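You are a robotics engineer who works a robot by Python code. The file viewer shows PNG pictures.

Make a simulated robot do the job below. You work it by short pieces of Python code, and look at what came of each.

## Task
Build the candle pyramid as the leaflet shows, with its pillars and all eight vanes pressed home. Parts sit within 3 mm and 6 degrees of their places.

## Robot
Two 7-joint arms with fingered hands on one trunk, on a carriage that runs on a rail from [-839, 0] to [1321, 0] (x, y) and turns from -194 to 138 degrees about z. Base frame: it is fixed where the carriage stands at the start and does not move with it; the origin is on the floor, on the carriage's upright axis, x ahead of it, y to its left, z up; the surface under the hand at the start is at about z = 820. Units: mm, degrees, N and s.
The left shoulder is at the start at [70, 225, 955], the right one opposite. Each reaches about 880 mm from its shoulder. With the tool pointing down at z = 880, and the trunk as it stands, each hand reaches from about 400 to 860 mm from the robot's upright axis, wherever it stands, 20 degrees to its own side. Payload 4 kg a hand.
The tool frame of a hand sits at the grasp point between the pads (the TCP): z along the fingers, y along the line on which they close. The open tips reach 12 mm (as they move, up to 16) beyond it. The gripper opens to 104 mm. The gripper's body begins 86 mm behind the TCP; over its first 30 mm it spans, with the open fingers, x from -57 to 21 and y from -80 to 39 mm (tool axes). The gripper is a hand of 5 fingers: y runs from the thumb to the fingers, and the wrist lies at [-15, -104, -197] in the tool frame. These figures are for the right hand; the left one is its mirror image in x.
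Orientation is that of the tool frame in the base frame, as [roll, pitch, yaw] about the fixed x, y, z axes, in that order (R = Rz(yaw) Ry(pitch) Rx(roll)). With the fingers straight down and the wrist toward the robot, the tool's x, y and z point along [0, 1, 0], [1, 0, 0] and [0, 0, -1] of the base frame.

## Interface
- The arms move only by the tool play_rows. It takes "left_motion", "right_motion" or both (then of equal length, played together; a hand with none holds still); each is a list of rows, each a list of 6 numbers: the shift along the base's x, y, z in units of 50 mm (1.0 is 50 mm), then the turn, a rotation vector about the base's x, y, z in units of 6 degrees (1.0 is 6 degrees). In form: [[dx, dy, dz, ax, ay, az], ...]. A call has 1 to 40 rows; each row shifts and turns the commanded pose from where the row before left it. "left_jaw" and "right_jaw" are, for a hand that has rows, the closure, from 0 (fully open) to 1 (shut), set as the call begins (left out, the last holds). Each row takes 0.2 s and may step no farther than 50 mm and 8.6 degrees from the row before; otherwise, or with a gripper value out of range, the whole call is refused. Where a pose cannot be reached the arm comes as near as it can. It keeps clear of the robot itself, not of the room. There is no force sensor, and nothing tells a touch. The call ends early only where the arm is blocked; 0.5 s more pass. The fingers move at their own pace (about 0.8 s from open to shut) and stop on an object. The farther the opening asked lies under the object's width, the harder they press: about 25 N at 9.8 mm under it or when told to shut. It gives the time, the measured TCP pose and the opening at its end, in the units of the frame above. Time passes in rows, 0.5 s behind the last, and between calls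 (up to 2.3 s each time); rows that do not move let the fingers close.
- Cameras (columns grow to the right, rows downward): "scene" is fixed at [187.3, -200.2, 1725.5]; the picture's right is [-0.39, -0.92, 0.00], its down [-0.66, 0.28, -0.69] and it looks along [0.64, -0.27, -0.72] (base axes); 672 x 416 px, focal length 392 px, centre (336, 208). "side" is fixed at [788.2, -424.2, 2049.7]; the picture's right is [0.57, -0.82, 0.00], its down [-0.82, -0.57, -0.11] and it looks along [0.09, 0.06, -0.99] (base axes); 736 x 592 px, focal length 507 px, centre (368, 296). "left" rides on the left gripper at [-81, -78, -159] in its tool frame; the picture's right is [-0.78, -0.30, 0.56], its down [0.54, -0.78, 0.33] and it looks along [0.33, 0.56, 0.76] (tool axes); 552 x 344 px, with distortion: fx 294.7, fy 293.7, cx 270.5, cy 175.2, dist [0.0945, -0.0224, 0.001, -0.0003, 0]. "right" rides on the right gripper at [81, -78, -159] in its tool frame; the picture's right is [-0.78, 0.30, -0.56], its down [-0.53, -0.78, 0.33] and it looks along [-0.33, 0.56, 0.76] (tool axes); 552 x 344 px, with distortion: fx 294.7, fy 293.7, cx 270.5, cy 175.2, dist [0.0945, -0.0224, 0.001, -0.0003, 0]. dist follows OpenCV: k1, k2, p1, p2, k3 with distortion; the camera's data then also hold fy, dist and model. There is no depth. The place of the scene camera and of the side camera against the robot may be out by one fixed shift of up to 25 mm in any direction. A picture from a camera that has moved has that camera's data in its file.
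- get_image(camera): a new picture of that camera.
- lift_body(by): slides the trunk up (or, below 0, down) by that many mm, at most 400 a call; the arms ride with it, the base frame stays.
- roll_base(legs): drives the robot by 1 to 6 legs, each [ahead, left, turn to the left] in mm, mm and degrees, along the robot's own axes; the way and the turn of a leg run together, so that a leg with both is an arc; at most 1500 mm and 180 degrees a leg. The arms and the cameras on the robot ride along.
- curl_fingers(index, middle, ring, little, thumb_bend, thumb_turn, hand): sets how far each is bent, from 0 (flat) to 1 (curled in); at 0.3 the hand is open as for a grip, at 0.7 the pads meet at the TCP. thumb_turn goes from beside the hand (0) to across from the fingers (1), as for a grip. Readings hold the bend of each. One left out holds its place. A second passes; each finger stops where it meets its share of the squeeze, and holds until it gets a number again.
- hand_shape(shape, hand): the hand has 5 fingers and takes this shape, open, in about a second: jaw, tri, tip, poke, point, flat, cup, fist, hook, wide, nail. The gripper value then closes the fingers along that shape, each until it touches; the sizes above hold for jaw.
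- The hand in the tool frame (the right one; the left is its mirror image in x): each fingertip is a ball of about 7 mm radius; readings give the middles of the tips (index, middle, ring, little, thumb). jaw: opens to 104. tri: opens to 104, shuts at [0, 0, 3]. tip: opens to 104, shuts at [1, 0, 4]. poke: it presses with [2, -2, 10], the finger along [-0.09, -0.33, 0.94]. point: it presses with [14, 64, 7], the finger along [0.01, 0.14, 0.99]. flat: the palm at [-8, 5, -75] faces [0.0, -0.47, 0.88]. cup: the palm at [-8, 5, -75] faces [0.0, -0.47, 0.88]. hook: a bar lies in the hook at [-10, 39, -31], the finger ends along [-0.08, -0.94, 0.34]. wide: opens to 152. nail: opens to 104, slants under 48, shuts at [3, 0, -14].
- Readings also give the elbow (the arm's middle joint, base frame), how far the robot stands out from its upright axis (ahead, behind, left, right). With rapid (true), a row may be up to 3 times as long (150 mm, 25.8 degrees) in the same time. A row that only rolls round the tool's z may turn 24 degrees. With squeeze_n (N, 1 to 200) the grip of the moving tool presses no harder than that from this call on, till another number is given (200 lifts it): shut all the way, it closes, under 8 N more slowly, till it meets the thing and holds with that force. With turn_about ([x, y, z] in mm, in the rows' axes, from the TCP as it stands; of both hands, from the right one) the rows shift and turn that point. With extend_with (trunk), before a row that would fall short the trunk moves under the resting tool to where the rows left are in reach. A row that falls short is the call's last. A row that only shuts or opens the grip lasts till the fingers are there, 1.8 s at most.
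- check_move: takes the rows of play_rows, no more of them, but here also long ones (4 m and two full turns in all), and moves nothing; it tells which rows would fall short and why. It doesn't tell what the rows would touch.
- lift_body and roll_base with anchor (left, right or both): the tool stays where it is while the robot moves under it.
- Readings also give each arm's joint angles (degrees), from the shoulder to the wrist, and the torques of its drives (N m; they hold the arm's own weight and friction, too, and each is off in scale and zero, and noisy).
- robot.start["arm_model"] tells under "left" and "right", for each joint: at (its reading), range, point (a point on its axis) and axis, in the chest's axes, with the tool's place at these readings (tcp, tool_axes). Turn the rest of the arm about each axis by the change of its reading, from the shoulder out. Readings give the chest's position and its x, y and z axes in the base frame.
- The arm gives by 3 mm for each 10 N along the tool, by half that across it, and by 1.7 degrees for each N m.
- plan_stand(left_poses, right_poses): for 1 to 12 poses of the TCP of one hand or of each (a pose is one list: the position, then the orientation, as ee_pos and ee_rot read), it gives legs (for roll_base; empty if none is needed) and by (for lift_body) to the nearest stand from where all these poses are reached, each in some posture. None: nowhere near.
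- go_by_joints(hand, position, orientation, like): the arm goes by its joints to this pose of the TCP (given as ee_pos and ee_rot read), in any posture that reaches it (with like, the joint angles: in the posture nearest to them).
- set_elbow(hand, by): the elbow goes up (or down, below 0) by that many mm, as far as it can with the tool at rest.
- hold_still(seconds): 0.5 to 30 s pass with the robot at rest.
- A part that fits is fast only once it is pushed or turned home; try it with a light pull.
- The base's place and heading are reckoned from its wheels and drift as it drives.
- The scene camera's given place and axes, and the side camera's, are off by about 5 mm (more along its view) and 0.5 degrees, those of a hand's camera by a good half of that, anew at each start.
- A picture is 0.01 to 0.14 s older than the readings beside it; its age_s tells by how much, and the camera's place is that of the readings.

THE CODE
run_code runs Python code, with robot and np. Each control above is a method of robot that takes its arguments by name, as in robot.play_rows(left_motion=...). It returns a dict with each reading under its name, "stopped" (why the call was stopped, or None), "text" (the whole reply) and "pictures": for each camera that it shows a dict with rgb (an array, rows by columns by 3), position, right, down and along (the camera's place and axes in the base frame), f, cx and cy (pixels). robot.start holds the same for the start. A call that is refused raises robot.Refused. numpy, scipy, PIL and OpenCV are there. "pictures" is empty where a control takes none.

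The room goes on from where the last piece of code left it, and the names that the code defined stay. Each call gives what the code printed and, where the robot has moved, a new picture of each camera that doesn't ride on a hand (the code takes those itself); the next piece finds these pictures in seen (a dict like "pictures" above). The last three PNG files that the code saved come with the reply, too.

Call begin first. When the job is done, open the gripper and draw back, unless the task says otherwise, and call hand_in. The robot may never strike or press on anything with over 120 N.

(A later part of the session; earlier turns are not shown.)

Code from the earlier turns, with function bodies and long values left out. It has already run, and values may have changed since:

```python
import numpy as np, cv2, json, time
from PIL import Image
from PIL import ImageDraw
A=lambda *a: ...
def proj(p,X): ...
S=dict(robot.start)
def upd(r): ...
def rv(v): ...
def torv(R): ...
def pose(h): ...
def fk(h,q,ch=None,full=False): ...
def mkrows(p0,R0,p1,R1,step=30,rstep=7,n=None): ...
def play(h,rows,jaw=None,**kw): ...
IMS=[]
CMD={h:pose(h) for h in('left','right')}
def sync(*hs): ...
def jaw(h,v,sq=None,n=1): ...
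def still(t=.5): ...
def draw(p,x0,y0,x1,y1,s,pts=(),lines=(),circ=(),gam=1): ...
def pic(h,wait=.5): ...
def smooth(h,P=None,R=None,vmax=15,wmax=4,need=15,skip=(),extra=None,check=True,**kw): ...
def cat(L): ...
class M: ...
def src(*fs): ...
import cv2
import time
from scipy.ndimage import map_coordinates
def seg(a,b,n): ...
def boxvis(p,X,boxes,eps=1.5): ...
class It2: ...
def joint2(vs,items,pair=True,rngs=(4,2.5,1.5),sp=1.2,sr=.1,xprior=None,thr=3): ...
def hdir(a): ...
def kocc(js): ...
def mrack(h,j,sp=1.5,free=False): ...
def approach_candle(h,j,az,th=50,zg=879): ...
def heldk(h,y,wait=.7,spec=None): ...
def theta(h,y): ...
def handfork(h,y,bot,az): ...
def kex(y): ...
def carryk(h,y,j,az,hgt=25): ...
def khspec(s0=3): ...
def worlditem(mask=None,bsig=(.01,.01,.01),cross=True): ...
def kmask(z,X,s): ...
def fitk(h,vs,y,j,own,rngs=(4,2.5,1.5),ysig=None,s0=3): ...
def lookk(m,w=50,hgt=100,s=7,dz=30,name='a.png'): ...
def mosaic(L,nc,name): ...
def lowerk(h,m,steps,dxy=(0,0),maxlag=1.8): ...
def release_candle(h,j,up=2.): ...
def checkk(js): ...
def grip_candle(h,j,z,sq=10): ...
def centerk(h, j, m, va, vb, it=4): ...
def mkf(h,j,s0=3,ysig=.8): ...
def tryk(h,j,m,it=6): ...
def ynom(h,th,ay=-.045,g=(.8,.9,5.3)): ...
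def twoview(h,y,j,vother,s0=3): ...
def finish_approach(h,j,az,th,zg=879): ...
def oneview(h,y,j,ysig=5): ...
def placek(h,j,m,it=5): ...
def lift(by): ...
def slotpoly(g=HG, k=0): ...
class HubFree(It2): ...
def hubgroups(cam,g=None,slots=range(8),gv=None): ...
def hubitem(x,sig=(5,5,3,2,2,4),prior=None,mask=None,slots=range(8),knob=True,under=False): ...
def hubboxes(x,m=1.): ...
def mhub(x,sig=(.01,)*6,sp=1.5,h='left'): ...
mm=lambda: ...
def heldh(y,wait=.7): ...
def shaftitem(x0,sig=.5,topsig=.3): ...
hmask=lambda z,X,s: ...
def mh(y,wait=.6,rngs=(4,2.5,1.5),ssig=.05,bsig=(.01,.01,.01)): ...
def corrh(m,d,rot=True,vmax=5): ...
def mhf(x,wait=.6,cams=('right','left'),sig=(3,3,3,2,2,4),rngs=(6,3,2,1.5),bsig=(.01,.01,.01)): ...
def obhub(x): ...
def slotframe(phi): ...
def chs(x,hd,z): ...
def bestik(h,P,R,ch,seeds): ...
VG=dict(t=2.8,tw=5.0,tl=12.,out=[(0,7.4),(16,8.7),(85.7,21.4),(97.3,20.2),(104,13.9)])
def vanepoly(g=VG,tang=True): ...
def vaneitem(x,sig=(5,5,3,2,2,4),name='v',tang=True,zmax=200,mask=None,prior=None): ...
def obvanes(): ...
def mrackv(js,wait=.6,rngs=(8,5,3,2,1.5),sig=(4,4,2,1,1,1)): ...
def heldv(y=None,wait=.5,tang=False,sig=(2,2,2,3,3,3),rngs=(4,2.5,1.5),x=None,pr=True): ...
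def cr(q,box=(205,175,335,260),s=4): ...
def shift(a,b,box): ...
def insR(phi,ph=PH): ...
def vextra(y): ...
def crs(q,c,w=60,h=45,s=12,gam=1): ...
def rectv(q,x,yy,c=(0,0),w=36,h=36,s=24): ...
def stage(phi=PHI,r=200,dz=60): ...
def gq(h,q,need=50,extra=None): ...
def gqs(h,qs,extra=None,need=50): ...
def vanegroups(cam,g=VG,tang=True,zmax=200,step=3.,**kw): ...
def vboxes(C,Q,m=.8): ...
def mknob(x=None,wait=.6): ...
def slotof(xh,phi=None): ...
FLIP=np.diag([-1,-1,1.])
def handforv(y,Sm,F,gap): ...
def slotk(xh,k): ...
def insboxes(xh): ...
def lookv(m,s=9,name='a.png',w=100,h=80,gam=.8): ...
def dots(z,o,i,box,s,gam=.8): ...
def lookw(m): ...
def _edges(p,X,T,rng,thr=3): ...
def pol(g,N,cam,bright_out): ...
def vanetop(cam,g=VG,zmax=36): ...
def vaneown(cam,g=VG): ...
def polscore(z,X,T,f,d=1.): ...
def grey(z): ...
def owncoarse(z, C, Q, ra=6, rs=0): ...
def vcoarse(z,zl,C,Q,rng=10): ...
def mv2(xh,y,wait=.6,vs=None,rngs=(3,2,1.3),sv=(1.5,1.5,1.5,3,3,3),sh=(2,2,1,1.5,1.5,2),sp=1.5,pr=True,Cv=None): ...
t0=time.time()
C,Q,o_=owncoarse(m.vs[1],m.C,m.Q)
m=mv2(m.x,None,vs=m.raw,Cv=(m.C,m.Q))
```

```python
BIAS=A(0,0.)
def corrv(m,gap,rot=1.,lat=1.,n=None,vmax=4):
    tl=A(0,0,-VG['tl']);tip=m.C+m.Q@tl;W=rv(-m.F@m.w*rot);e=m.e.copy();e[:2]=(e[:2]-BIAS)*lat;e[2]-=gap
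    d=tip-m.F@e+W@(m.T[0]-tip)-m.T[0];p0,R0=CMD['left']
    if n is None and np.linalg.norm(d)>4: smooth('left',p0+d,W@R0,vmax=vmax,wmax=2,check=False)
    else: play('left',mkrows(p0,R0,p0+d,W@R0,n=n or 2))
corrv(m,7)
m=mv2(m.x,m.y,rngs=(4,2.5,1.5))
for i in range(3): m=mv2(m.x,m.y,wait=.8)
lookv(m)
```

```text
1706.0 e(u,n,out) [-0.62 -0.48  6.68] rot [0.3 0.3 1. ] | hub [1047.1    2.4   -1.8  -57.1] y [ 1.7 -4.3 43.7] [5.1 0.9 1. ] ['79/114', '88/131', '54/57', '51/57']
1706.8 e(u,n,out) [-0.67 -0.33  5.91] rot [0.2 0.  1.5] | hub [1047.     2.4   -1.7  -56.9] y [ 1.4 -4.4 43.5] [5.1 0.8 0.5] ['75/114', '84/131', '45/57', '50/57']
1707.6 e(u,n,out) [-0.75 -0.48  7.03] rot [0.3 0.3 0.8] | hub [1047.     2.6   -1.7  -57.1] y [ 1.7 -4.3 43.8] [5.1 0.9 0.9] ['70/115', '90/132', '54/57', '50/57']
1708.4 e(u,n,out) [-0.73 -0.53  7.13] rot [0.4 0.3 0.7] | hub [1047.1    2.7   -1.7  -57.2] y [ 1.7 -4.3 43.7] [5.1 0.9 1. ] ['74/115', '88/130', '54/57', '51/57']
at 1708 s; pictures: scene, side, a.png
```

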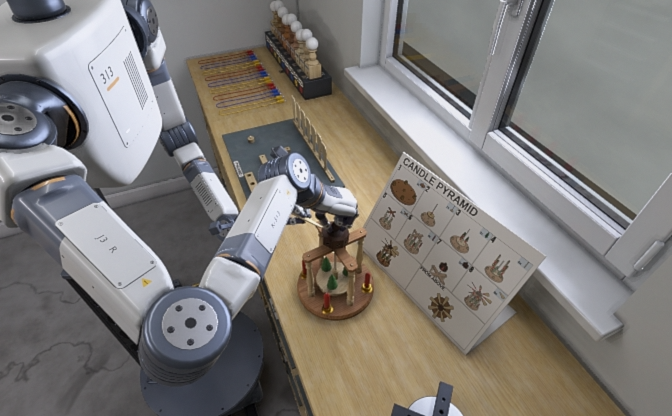

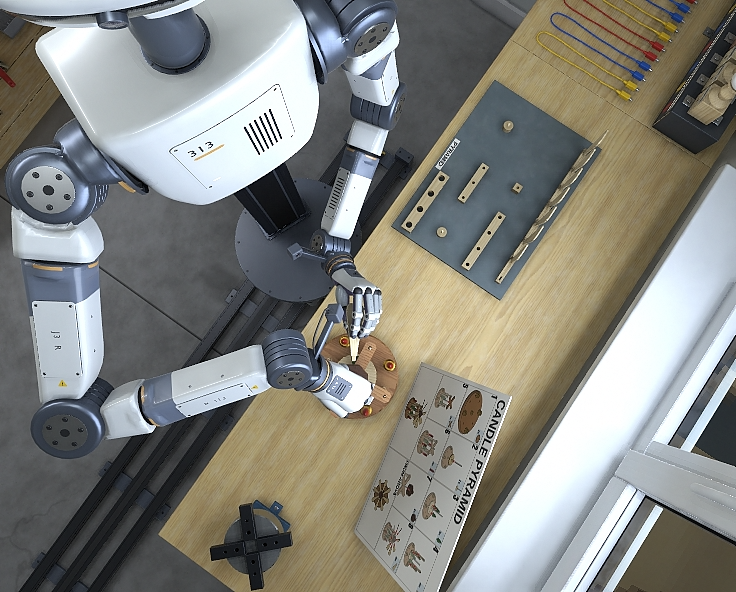

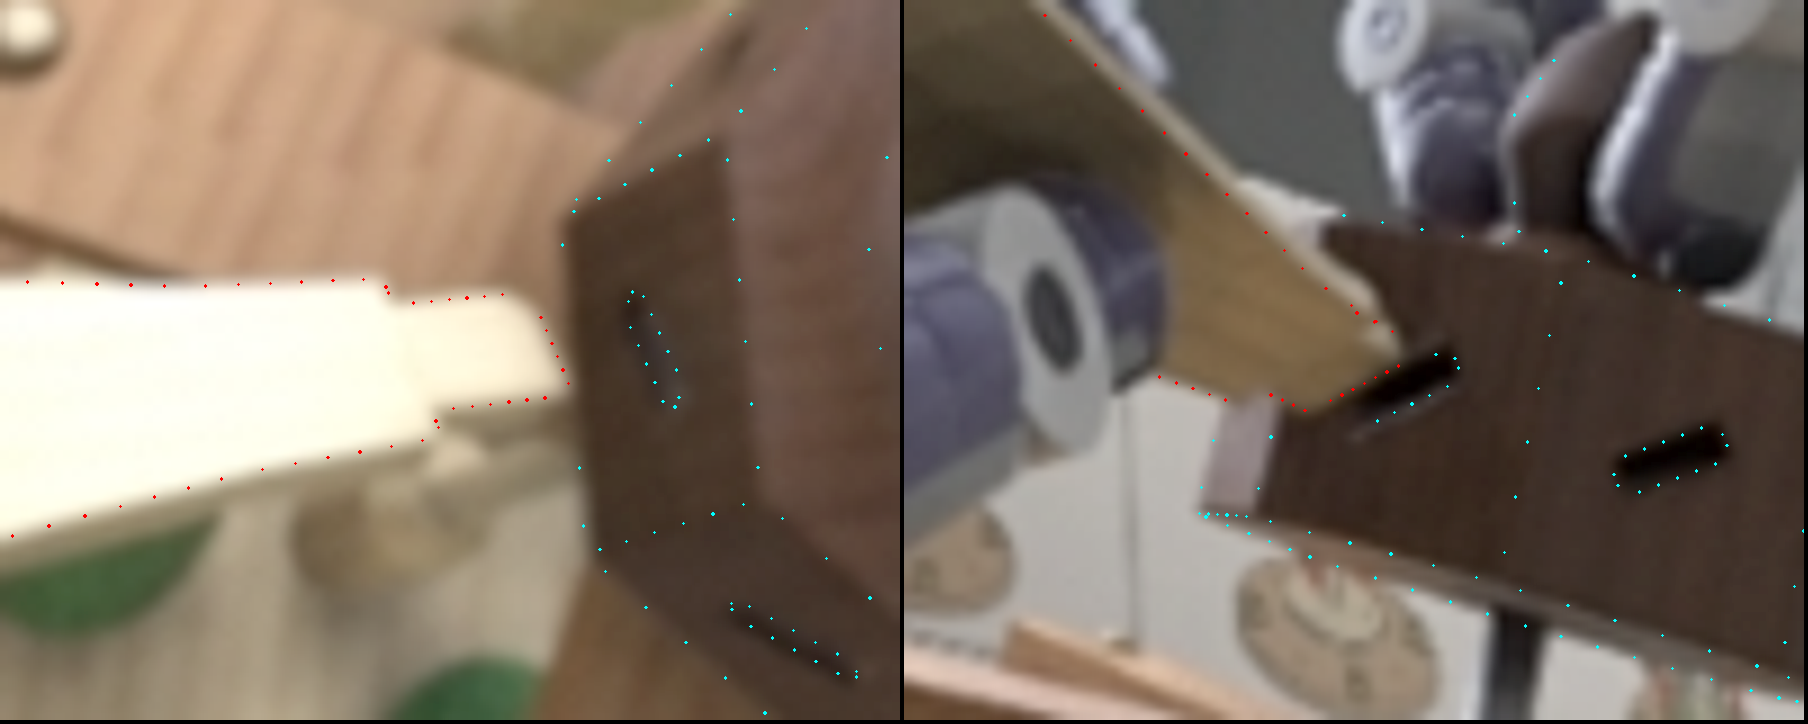

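```python
corrv(m,2,rot=.7,n=3);m=mv2(m.x,m.y)
if abs(m.e[0])<1.1 and abs(m.e[1])<.9:
    corrv(m,-3,rot=0,n=3);m=mv2(m.x,m.y)
print(pose('left')[0]-CMD['left'][0]);lookv(m)
```

```text
1710.1 e(u,n,out) [1.6  0.24 3.21] rot [ 0.5 -1.4 -3.4] | hub [1046.7    2.7   -1.8  -57.1] y [ 0.7 -4.3 44.1] [ 5.  -0.5  4.3] ['72/107', '86/122', '55/57', '49/57']
[0.87 0.92 0.53]
at 1710 s; pictures: scene, side, a.png
```

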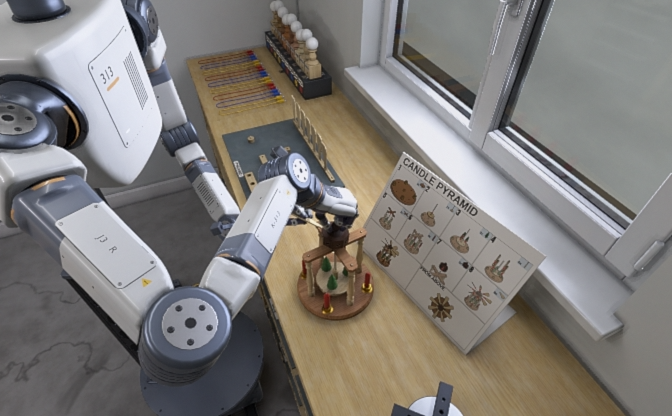

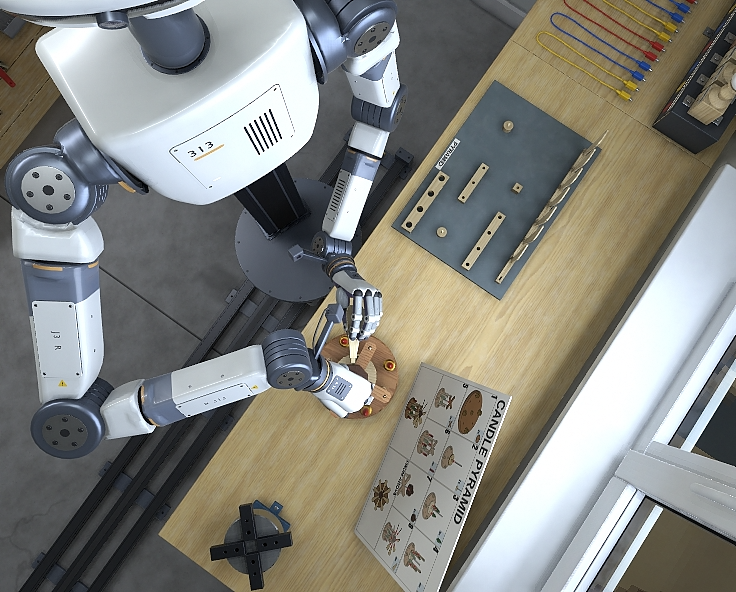

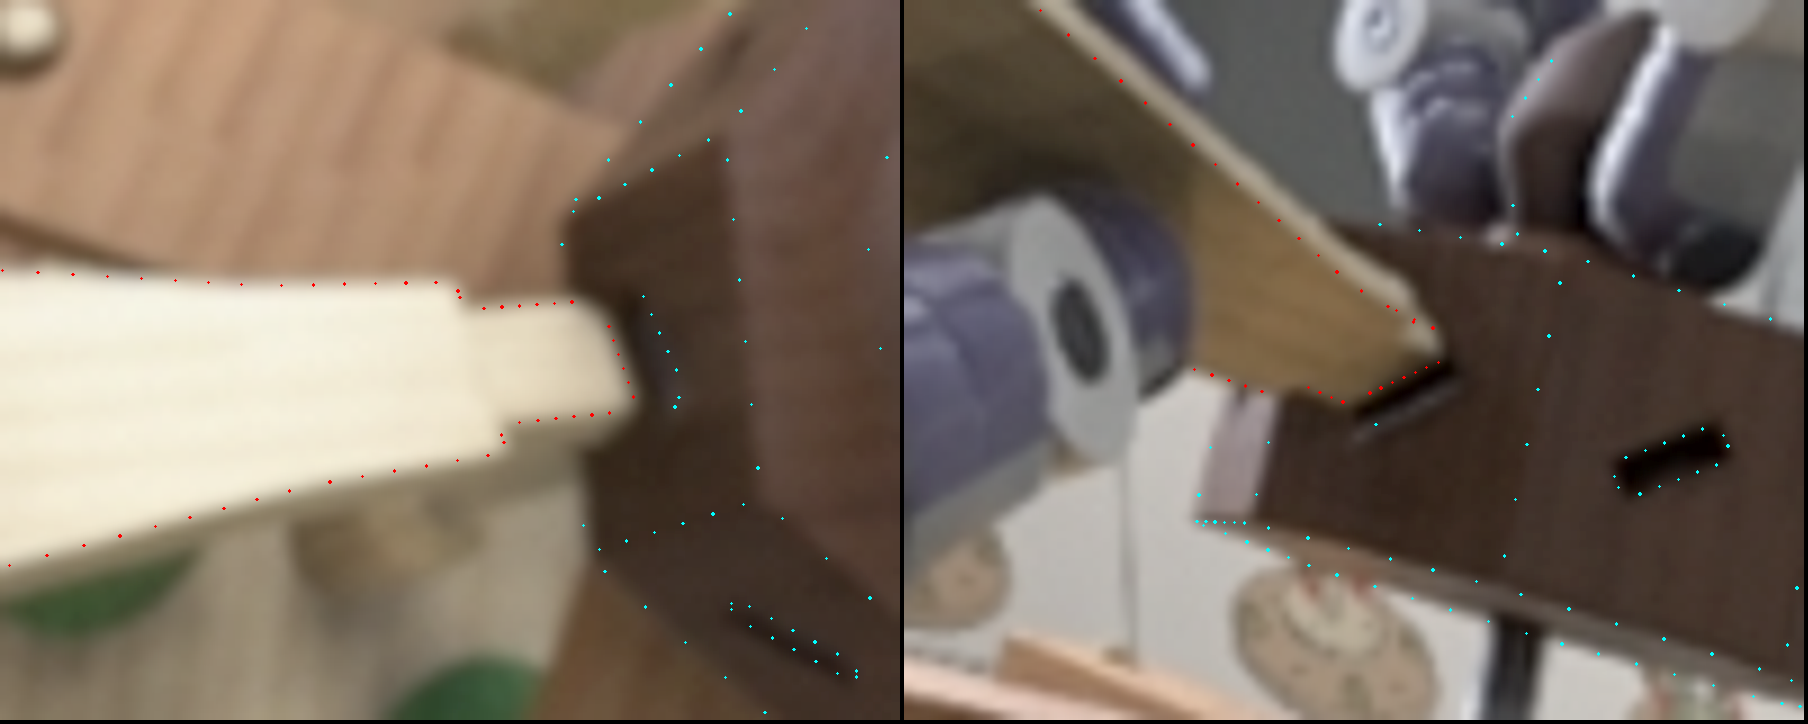

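```python
Ls=[p for p in IMS if p['cam']=='left'][-6:]
print([shift(Ls[0],q,(215,180,250,196)).round(2).tolist() for q in Ls])
m=mv2(m.x,m.y)
m.w[2]*=.5
corrv(m,1.5,rot=.7,n=2);m=mv2(m.x,m.y)
if abs(m.e[0])<1.1 and abs(m.e[1])<.9:
    corrv(m,-3,rot=0,n=3);m=mv2(m.x,m.y)
print(pose('left')[0]-CMD['left'][0]);lookv(m)
```

```text
[[0.02, 0.14], [-0.26, 0.18], [-0.31, 0.18], [-0.29, 0.17], [-0.29, 0.17], [nan, nan]]
1710.7 e(u,n,out) [1.6  0.42 3.23] rot [ 0.4 -1.4 -2.5] | hub [1046.7    2.7   -1.7  -57.1] y [ 0.7 -4.2 43.8] [ 5.1 -0.4  3.5] ['70/105', '85/123', '55/57', '48/57']
1712.2 e(u,n,out) [ 0.52 -0.36  1.73] rot [-0.3 -0.  -1.4] | hub [1047.     2.7   -1.4  -57.1] y [ 0.9 -4.3 43.5] [5.1 0.  3.4] ['69/99', '80/122', '55/56', '44/57']
1714.0 e(u,n,out) [ 0.19  0.   -3.73] rot [ 0.5 -0.8 -0.6] | hub [1046.7    3.2   -1.7  -57.4] y [ 0.4 -4.3 44. ] [ 4.9 -0.5  2.3] ['71/98', '67/120', '41/47', '40/47']
[-0.32  1.51 -0.64]
at 1714 s; pictures: scene, side, a.png
```

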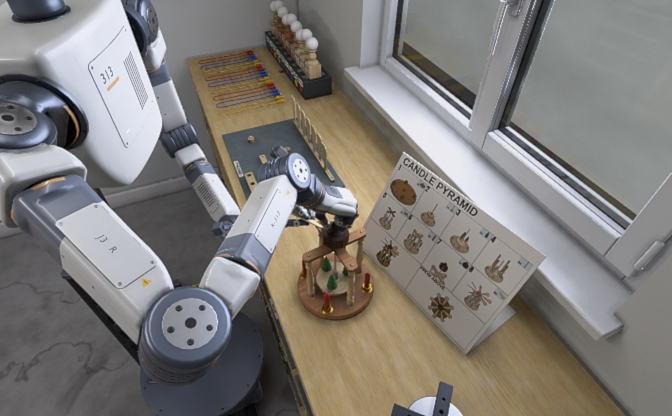

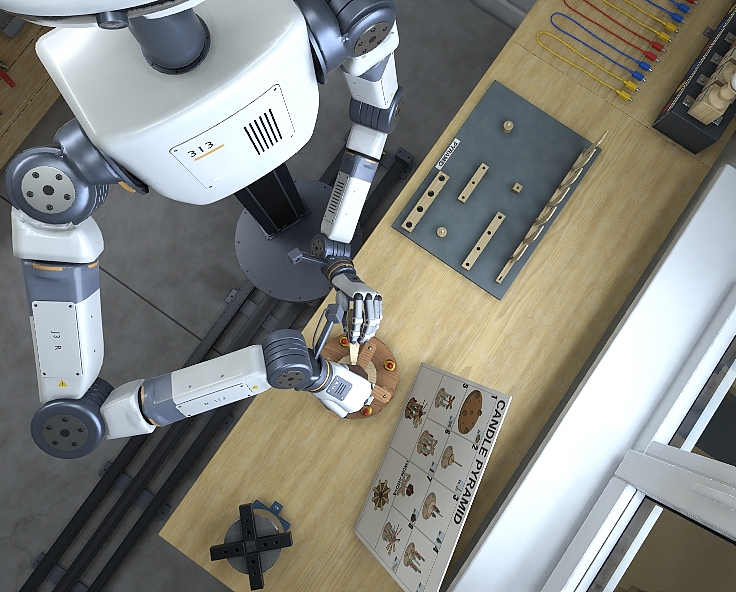

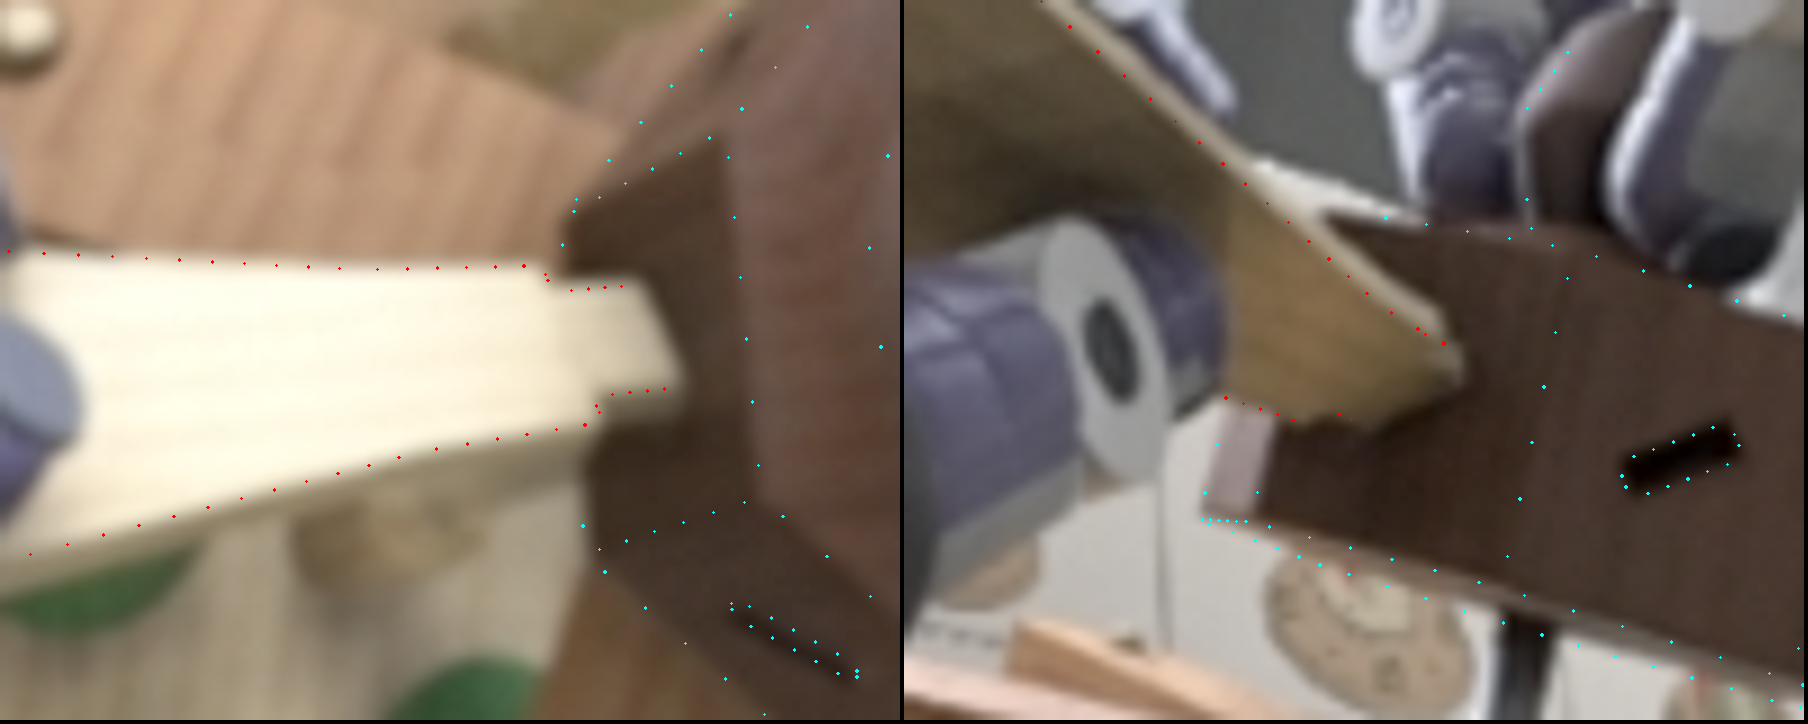

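```python
def pushv(m,d,back=0.,n=3,**kw):
    a={'left_motion':[[float(x) for x in np.r_[-m.F[:,2]*d/n/50,0,0,0]]]*n}
    if back: a['right_motion']=[[float(x) for x in np.r_[m.F[:,2]*A(1,1,0)*back/n/50,0,0,0]]]*n
    a.update(kw);r=upd(robot.play_rows(**a))
    if r['stopped']: print('STOPPED',r['stopped']);sync();return
    CMD['left']=(CMD['left'][0]-m.F[:,2]*d,CMD['left'][1]);CMD['right']=(CMD['right'][0]+m.F[:,2]*A(1,1,0)*back,CMD['right'][1])
def lag(m): return 'lagL %s lagR %s hub %s'%(m.F.T@(pose('left')[0]-CMD['left'][0]),m.F.T@(pose('right')[0]-CMD['right'][0]),m.x[:2])
print(lag(m))
for i in range(3):
    e0=m.e[2];pushv(m,2.5);m=mv2(m.x,m.y,rngs=(4,2.5,1.5));print('   ',lag(m))
    if m.e[2]-e0>-1: break
lookv(m)
```

```text
lagL [ 0.76 -1.4   0.51] lagR [ 1.3   2.53 -1.06] hub [ 725.52 -439.34]
1715.4 e(u,n,out) [ 0.16  0.12 -5.45] rot [ 0.6 -0.5 -0.9] | hub [1046.8    3.4   -1.9  -57.3] y [ 0.7 -4.4 43.9] [5.  0.  2.4] ['68/98', '66/99', '40/45', '40/46']
    lagL [0.46 0.15 1.73] lagR [ 1.31  2.53 -1.04] hub [ 725.13 -439.3 ]
1717.2 e(u,n,out) [ 0.44  0.1  -8.13] rot [ 0.5 -1.9  0.2] | hub [1046.7    2.8   -1.6  -57.6] y [-0.1 -3.8 44.4] [ 4.8 -2.   1.7] ['67/98', '84/119', '38/39', '38/44']
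    lagL [0.06 0.01 0.13] lagR [ 1.26  2.55 -1.21] hub [ 724.66 -439.96]
1718.7 e(u,n,out) [  0.24  -0.16 -11.33] rot [ 0.2 -1.3  0.8] | hub [1047.     2.8   -1.5  -57.5] y [ 0.1 -4.7 43.4] [ 4.9 -1.3  1.2] ['64/98', '80/119', '30/33', '41/42']
    lagL [ 0.79 -0.22  1.68] lagR [ 1.31  2.54 -1.66] hub [ 725.26 -439.36]
at 1719 s; pictures: scene, side, a.png
```

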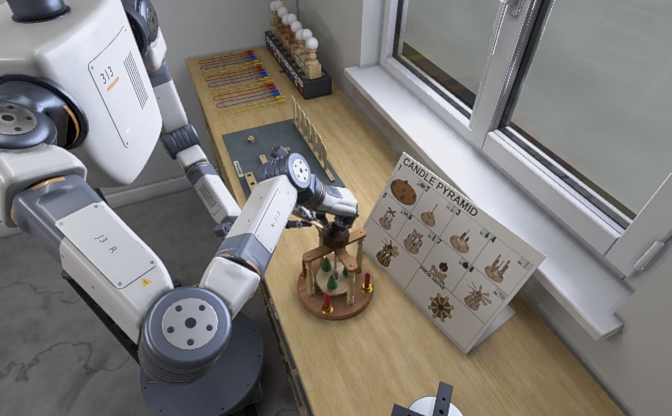

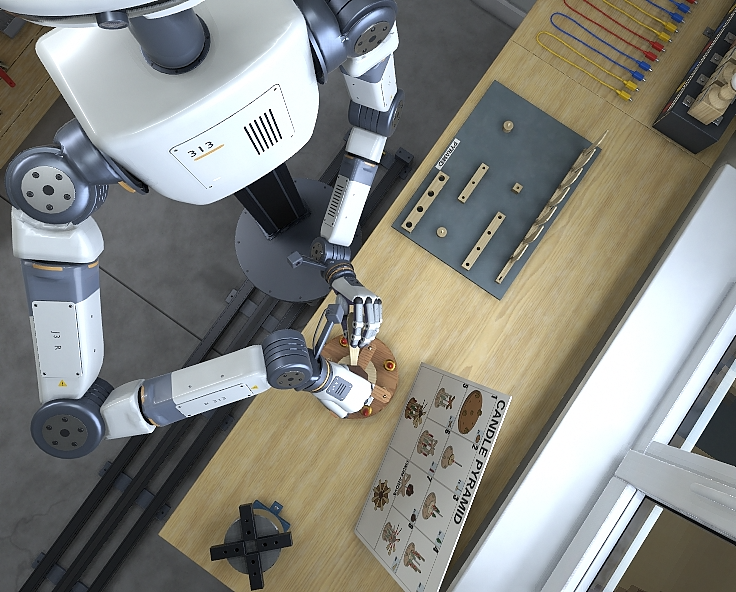

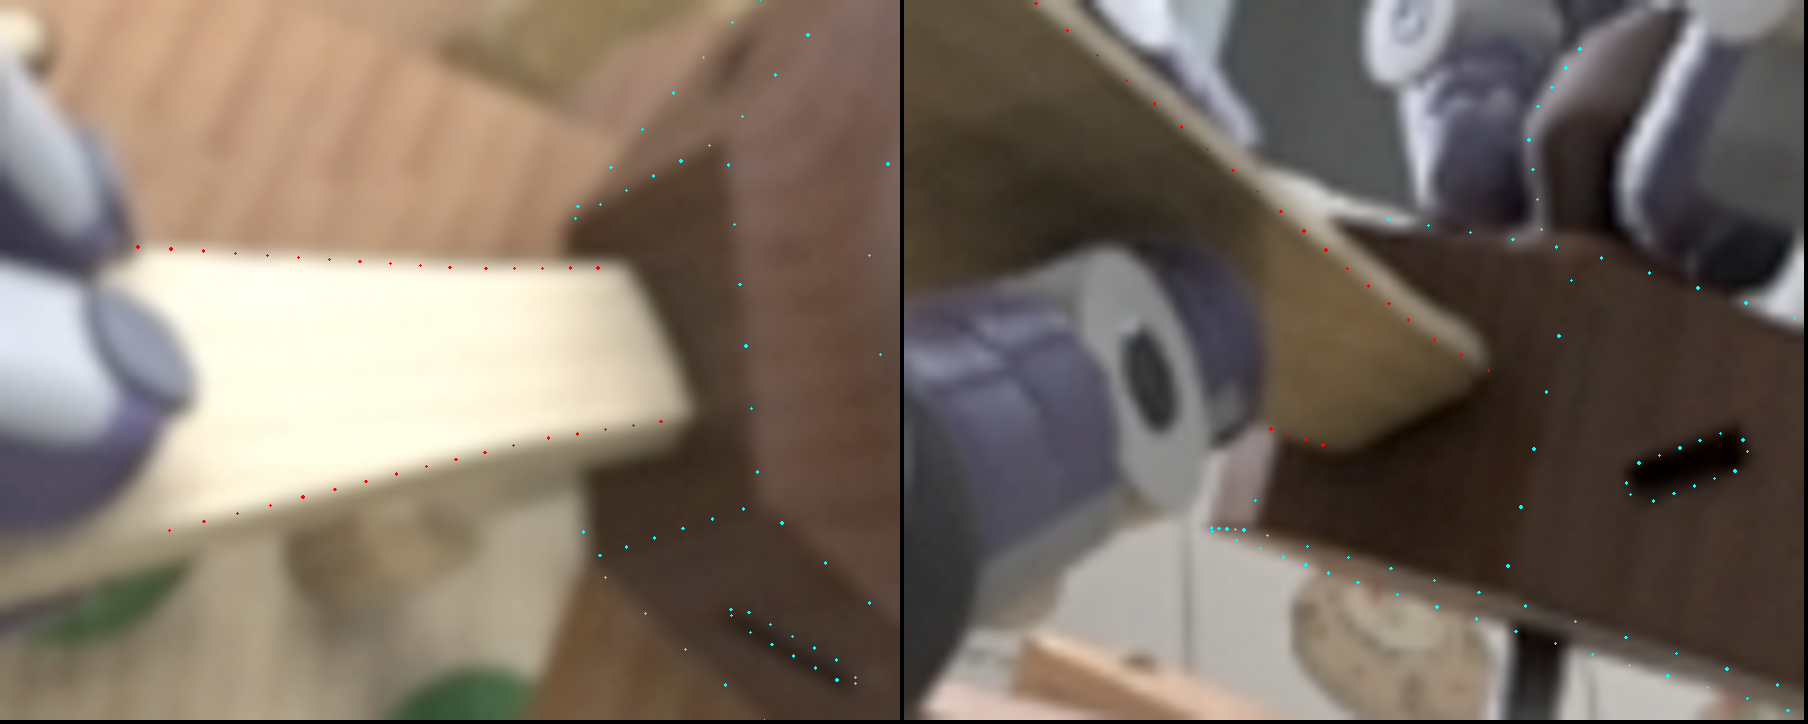

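```python
def rootview(q,m,s=14): 
    c=proj(m.vs[0],m.S+m.F[:,2]*4);return crs(q,c,44,36,s,.8)
r0=m.raw[0]
pushv(m,-4);m=mv2(m.x,m.y,rngs=(4,2.5,1.5));print('   ',lag(m))
mosaic([rootview(r0,m),rootview(m.raw[0],m)],2,'b.png');lookv(m)
```

```text
1720.3 e(u,n,out) [ 1.13 -0.73 -7.86] rot [ 0.8 -1.9 -0.9] | hub [1047.3    3.8   -1.8  -57.3] y [-0.6 -5.5 42.2] [ 4.9 -1.2  2. ] ['71/101', '59/121', '3/40', '42/44']
    lagL [1.44 0.77 1.62] lagR [ 1.39  2.6  -1.03] hub [ 725.83 -438.84]
at 1720 s; pictures: scene, side, b.png, a.png
```

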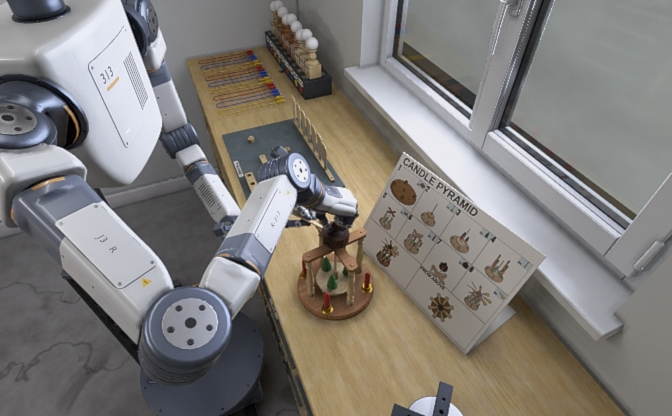

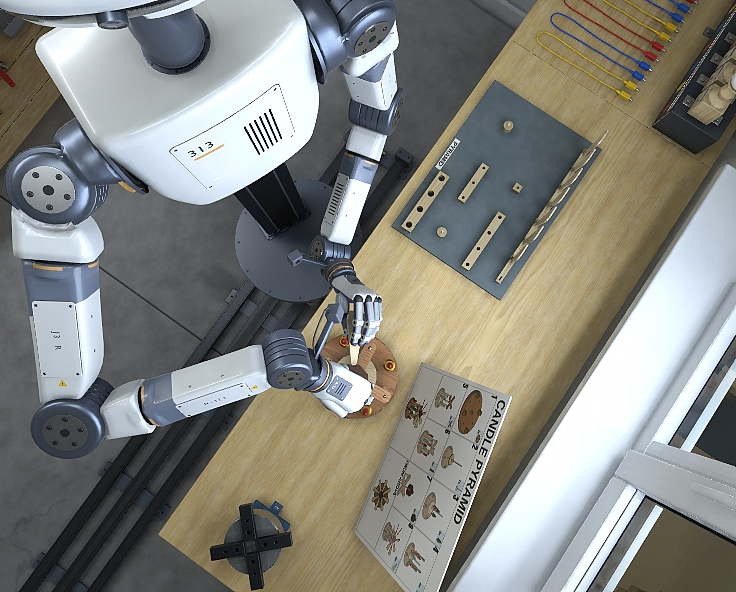

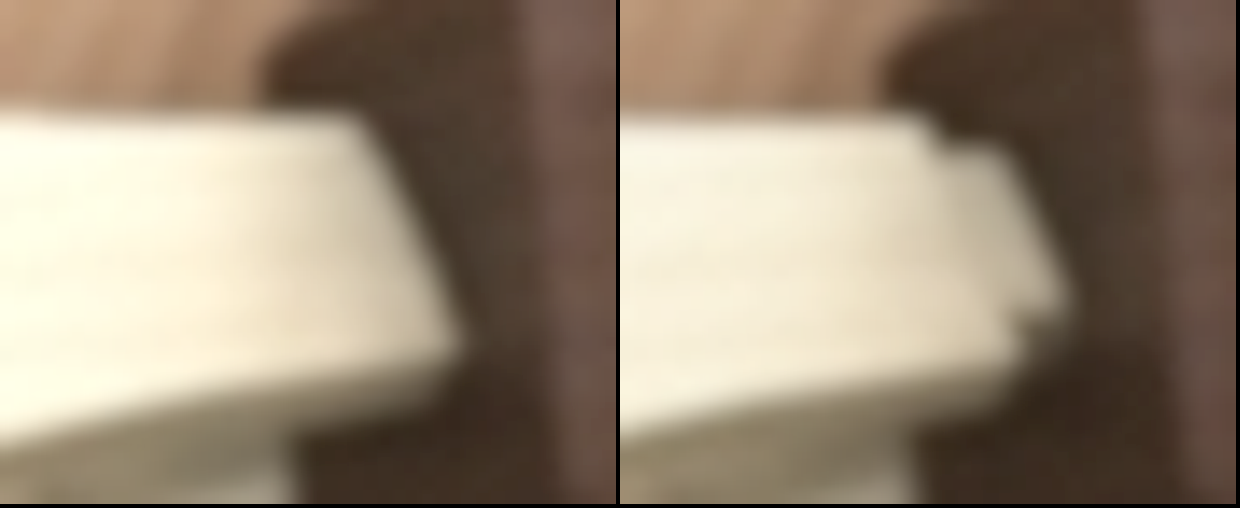

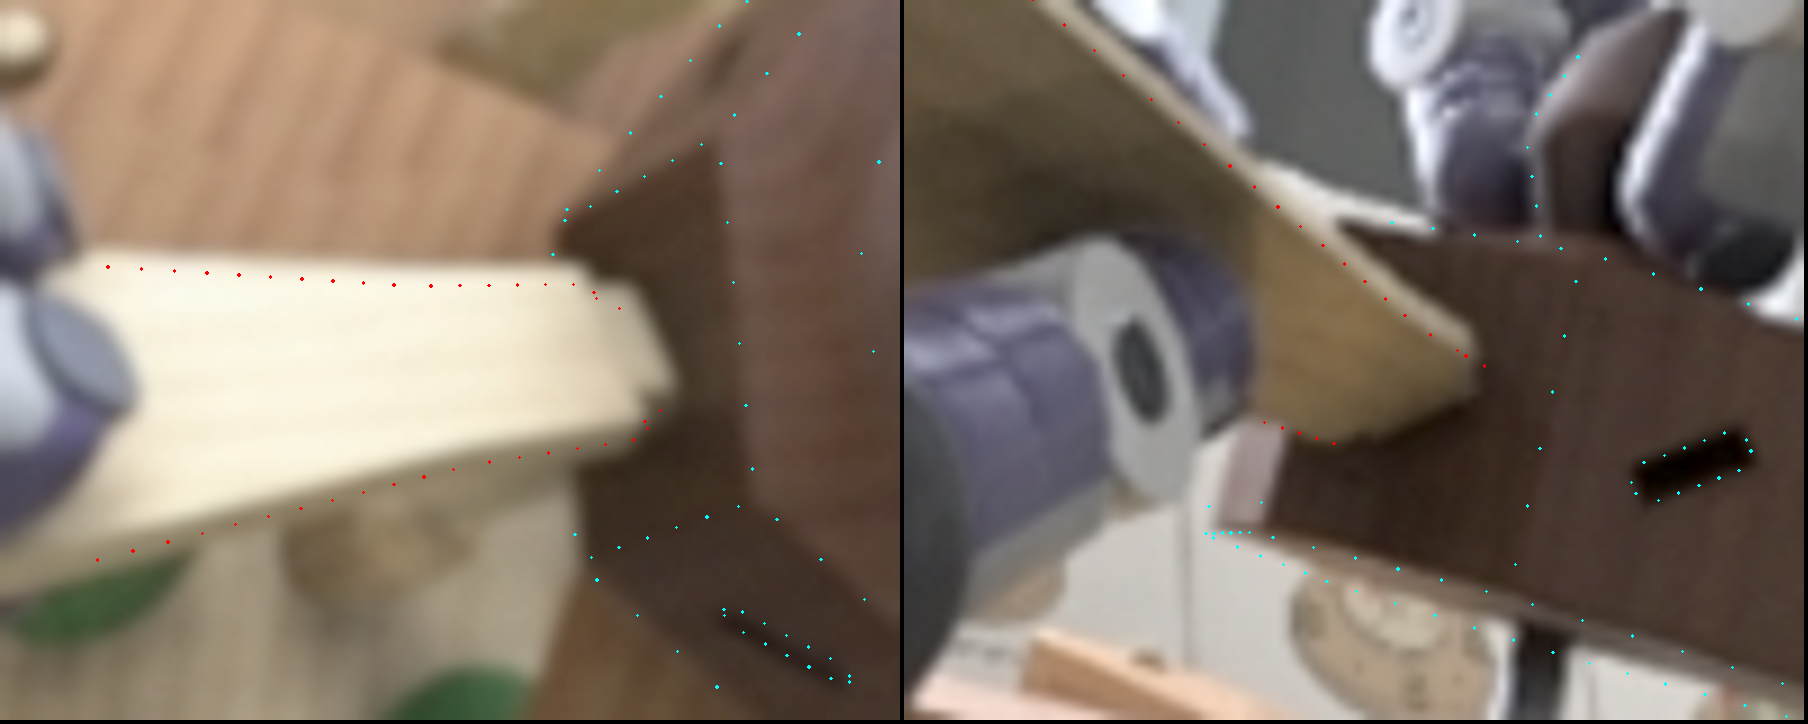

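```python
def mv3(m,y=None,wait=.6,vs=None,**kw):
    # measure with a fallback search if the vane is lost in either picture
    n=mv2(m.x,m.y if y is None else y,wait,vs=vs,rngs=(5,3,2,1.3),pr=False,**kw);fr=lambda n,k:(lambda a:int(a[0])/max(1,int(a[1])))(list(n.o['inl'].values())[k].split('/'))
    if fr(n,2)<.75 or fr(n,3)<.7:
        C,Q,o1=owncoarse(n.vs[1],n.C,n.Q,4.2,1.5);C,o2=vcoarse(n.vs[0],n.vs[1],C,Q,6);n=mv2(n.x,None,vs=n.vs,Cv=(C,Q),rngs=(4,2.5,1.5),pr=False,**kw);print('  searched',o1,o2)
    print('%.1f e'%S['time'],n.e,'rot',n.w.round(1),'| hub',n.x.round(1),'y',n.y[0].round(1),torv(n.y[1]@np.diag([1,-1,-1.])).round(1),list(n.o['inl'].values()))
    return n
m=mv3(m,(A(.3,-4.4,43.8),m.y[1]),vs=m.raw)
jaw('right',1,sq=25,n=2);jaw('left',1,sq=25,n=2)
m=mv3(m);print('   ',lag(m))
pushv(m,m.e[2]+10.3+1,n=3);m=mv3(m);print('   ',lag(m));r0=m.raw[0]
pushv(m,4.5,2,n=4);m=mv3(m);print('   ',lag(m));r1=m.raw[0]
mosaic([rootview(r0,m),rootview(r1,m)],2,'b.png');lookv(m)
```

```text
1720.3 e [ 0.29  0.06 -7.34] rot [ 0.5 -1.1 -0.3] | hub [ 725.1 -439.2 1047.5    3.1   -1.7  -57.6] y [ 0.7 -3.9 44.3] [ 4.9 -1.1  2.1] ['66/99', '88/122', '38/40', '38/45']
1722.6 e [ 0.53 -0.31 -7.5 ] rot [-1.4 -2.9 -2. ] | hub [ 725.3 -439.6 1047.8    3.8   -1.2  -56.6] y [-0.  -4.7 44.3] [ 6.4 -2.1  2.9] ['65/97', '87/122', '37/40', '38/45']
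    lagL [1.26 0.92 1.59] lagR [ 1.27  2.44 -1.21] hub [ 725.3  -439.64]
1724.0 e [  0.23  -0.08 -10.29] rot [-0.2  0.  -2. ] | hub [ 724.3 -440.1 1047.4    3.6   -1.   -58.5] y [ 0.7 -4.3 44.5] [ 6. -1.  3.] ['64/100', '87/123', '34/34', '38/43']
    lagL [1.1  0.25 0.35] lagR [ 1.24  2.48 -1.8 ] hub [ 724.29 -440.11]
1725.7 e [  0.26   0.08 -11.41] rot [-0.  -0.4 -1.4] | hub [ 723.8 -440.3 1046.6    3.3    0.4  -58.2] y [-0.2 -4.2 43.2] [ 4.6 -1.8  1.9] ['69/101', '62/98', '32/32', '41/41']
    lagL [-0.65 -0.86  2.84] lagR [ 2.04  2.02 -4.49] hub [ 723.8  -440.33]
at 1726 s; pictures: scene, side, b.png, a.png
```

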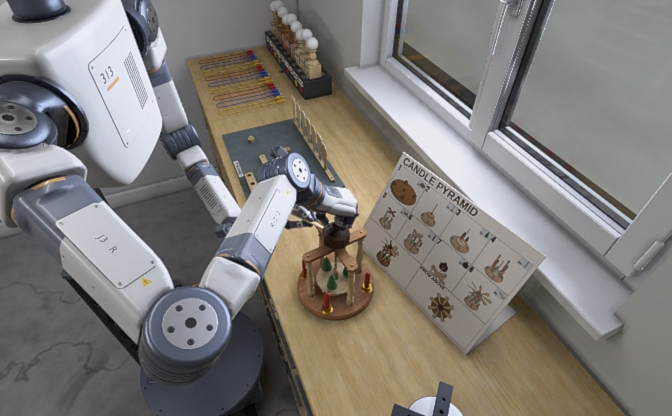

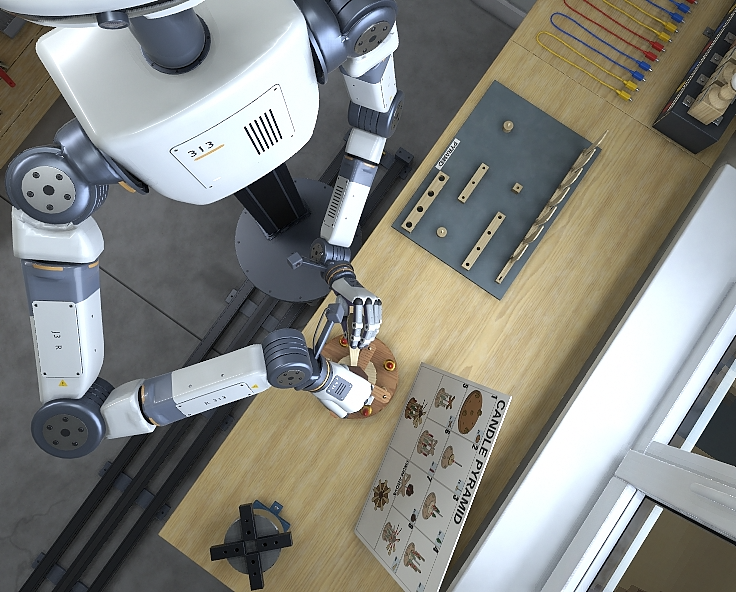

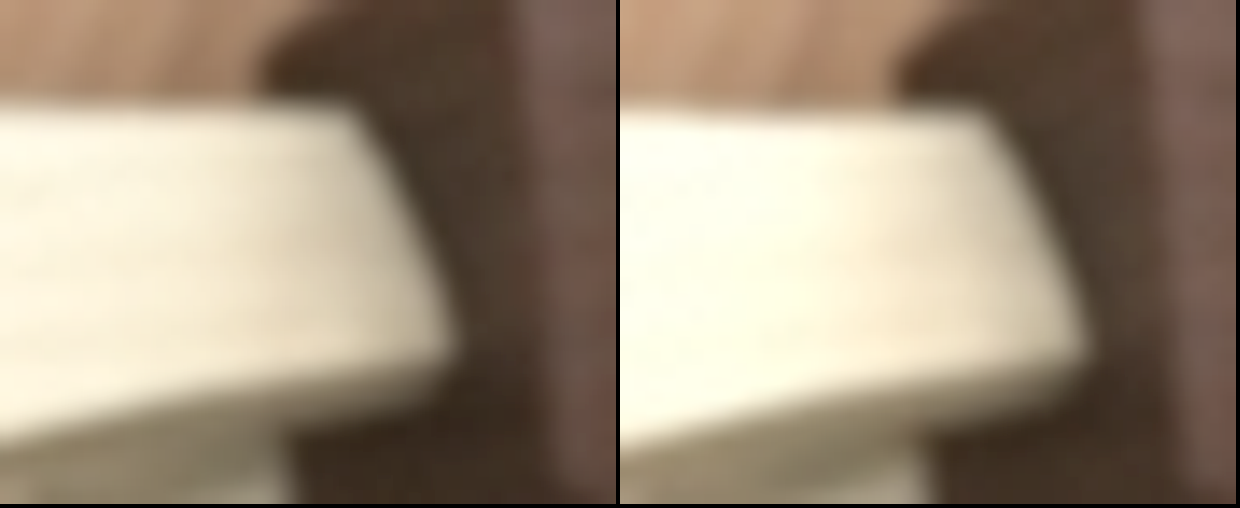

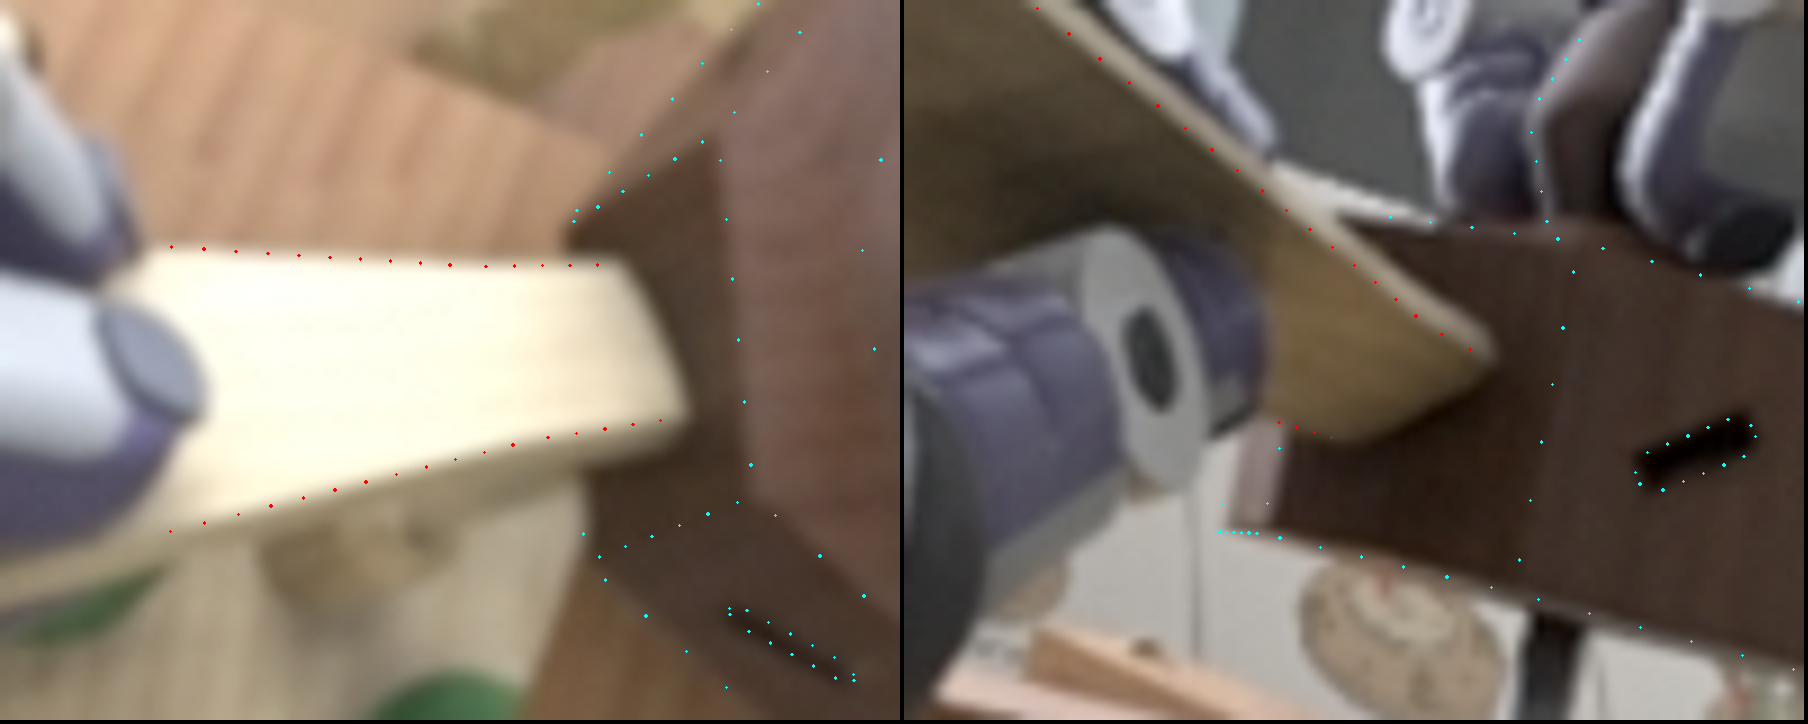

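```python
tk=[k for k in S if 'torq' in k];print(tk)
def tq(h): return A(S[[k for k in tk if k.startswith(h)][0]])
def force(h,t1,t0):
    p,r,pts,axs=fk(h,S[h+'_joint angles'],None,True);J=np.cross(axs,p-pts)/1000;return np.linalg.lstsq(J,t1-t0,rcond=None)[0]
t1=tq('left'),tq('right')
pushv(m,3,1,n=3);m=mv3(m,wait=.8);print('   ',lag(m));r1=m.raw[0];t2=tq('left'),tq('right')
pushv(m,-7,-3,n=4);m=mv3(m);print('   ',lag(m));r2=m.raw[0];t3=tq('left'),tq('right')
pushv(m,-4.5,-1,n=3);m=mv3(m);print('   ',lag(m));r3=m.raw[0];t4=tq('left'),tq('right')
for t in (t1,t2,t4): print(m.F.T@force('left',t[0],t3[0]),m.F.T@force('right',t[1],t3[1]))
mosaic([rootview(r,m) for r in (r1,r2,r3)],3,'b.png');lookv(m)
```

```text
['left_joint torques', 'right_joint torques']
1727.5 e [  0.33   0.09 -10.77] rot [-0.1 -0.1 -1.9] | hub [ 723.8 -440.8 1046.4    3.4    0.8  -57.6] y [ 0.5 -3.6 43.2] [ 4.  -1.3  1.9] ['64/99', '66/99', '33/34', '42/43']
    lagL [-0.68 -1.05  5.95] lagR [ 1.71  2.16 -5.77] hub [ 723.81 -440.83]
1729.3 e [  0.28   0.14 -10.63] rot [ 0.3 -0.2 -2.1] | hub [ 724.5 -440.2 1046.8    4.    -0.2  -58.6] y [ 0.4 -4.2 44. ] [ 5.2 -1.5  2.1] ['61/98', '67/97', '34/34', '41/43']
    lagL [ 0.87 -0.01 -0.06] lagR [ 1.56  2.45 -1.34] hub [ 724.45 -440.23]
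1730.8 e [  0.27   0.05 -10.17] rot [-0.1  0.3 -1.9] | hub [ 725.9 -439.7 1046.6    3.5   -0.1  -58.3] y [ 0.8 -4.  44.6] [ 5.1 -1.   2.4] ['68/98', '84/121', '34/35', '38/43']
    lagL [-0.52  0.31 -1.87] lagR [-0.06  1.44  1.19] hub [ 725.86 -439.74]
[-1.88  1.08 -8.27] [-0.4  -0.53  5.65]
[ -0.72   2.07 -13.77] [-1.6  -1.34  8.94]
[-1.66 -0.48  3.94] [-1.62  0.24 -4.19]
at 1731 s; pictures: scene, side, b.png, a.png
```

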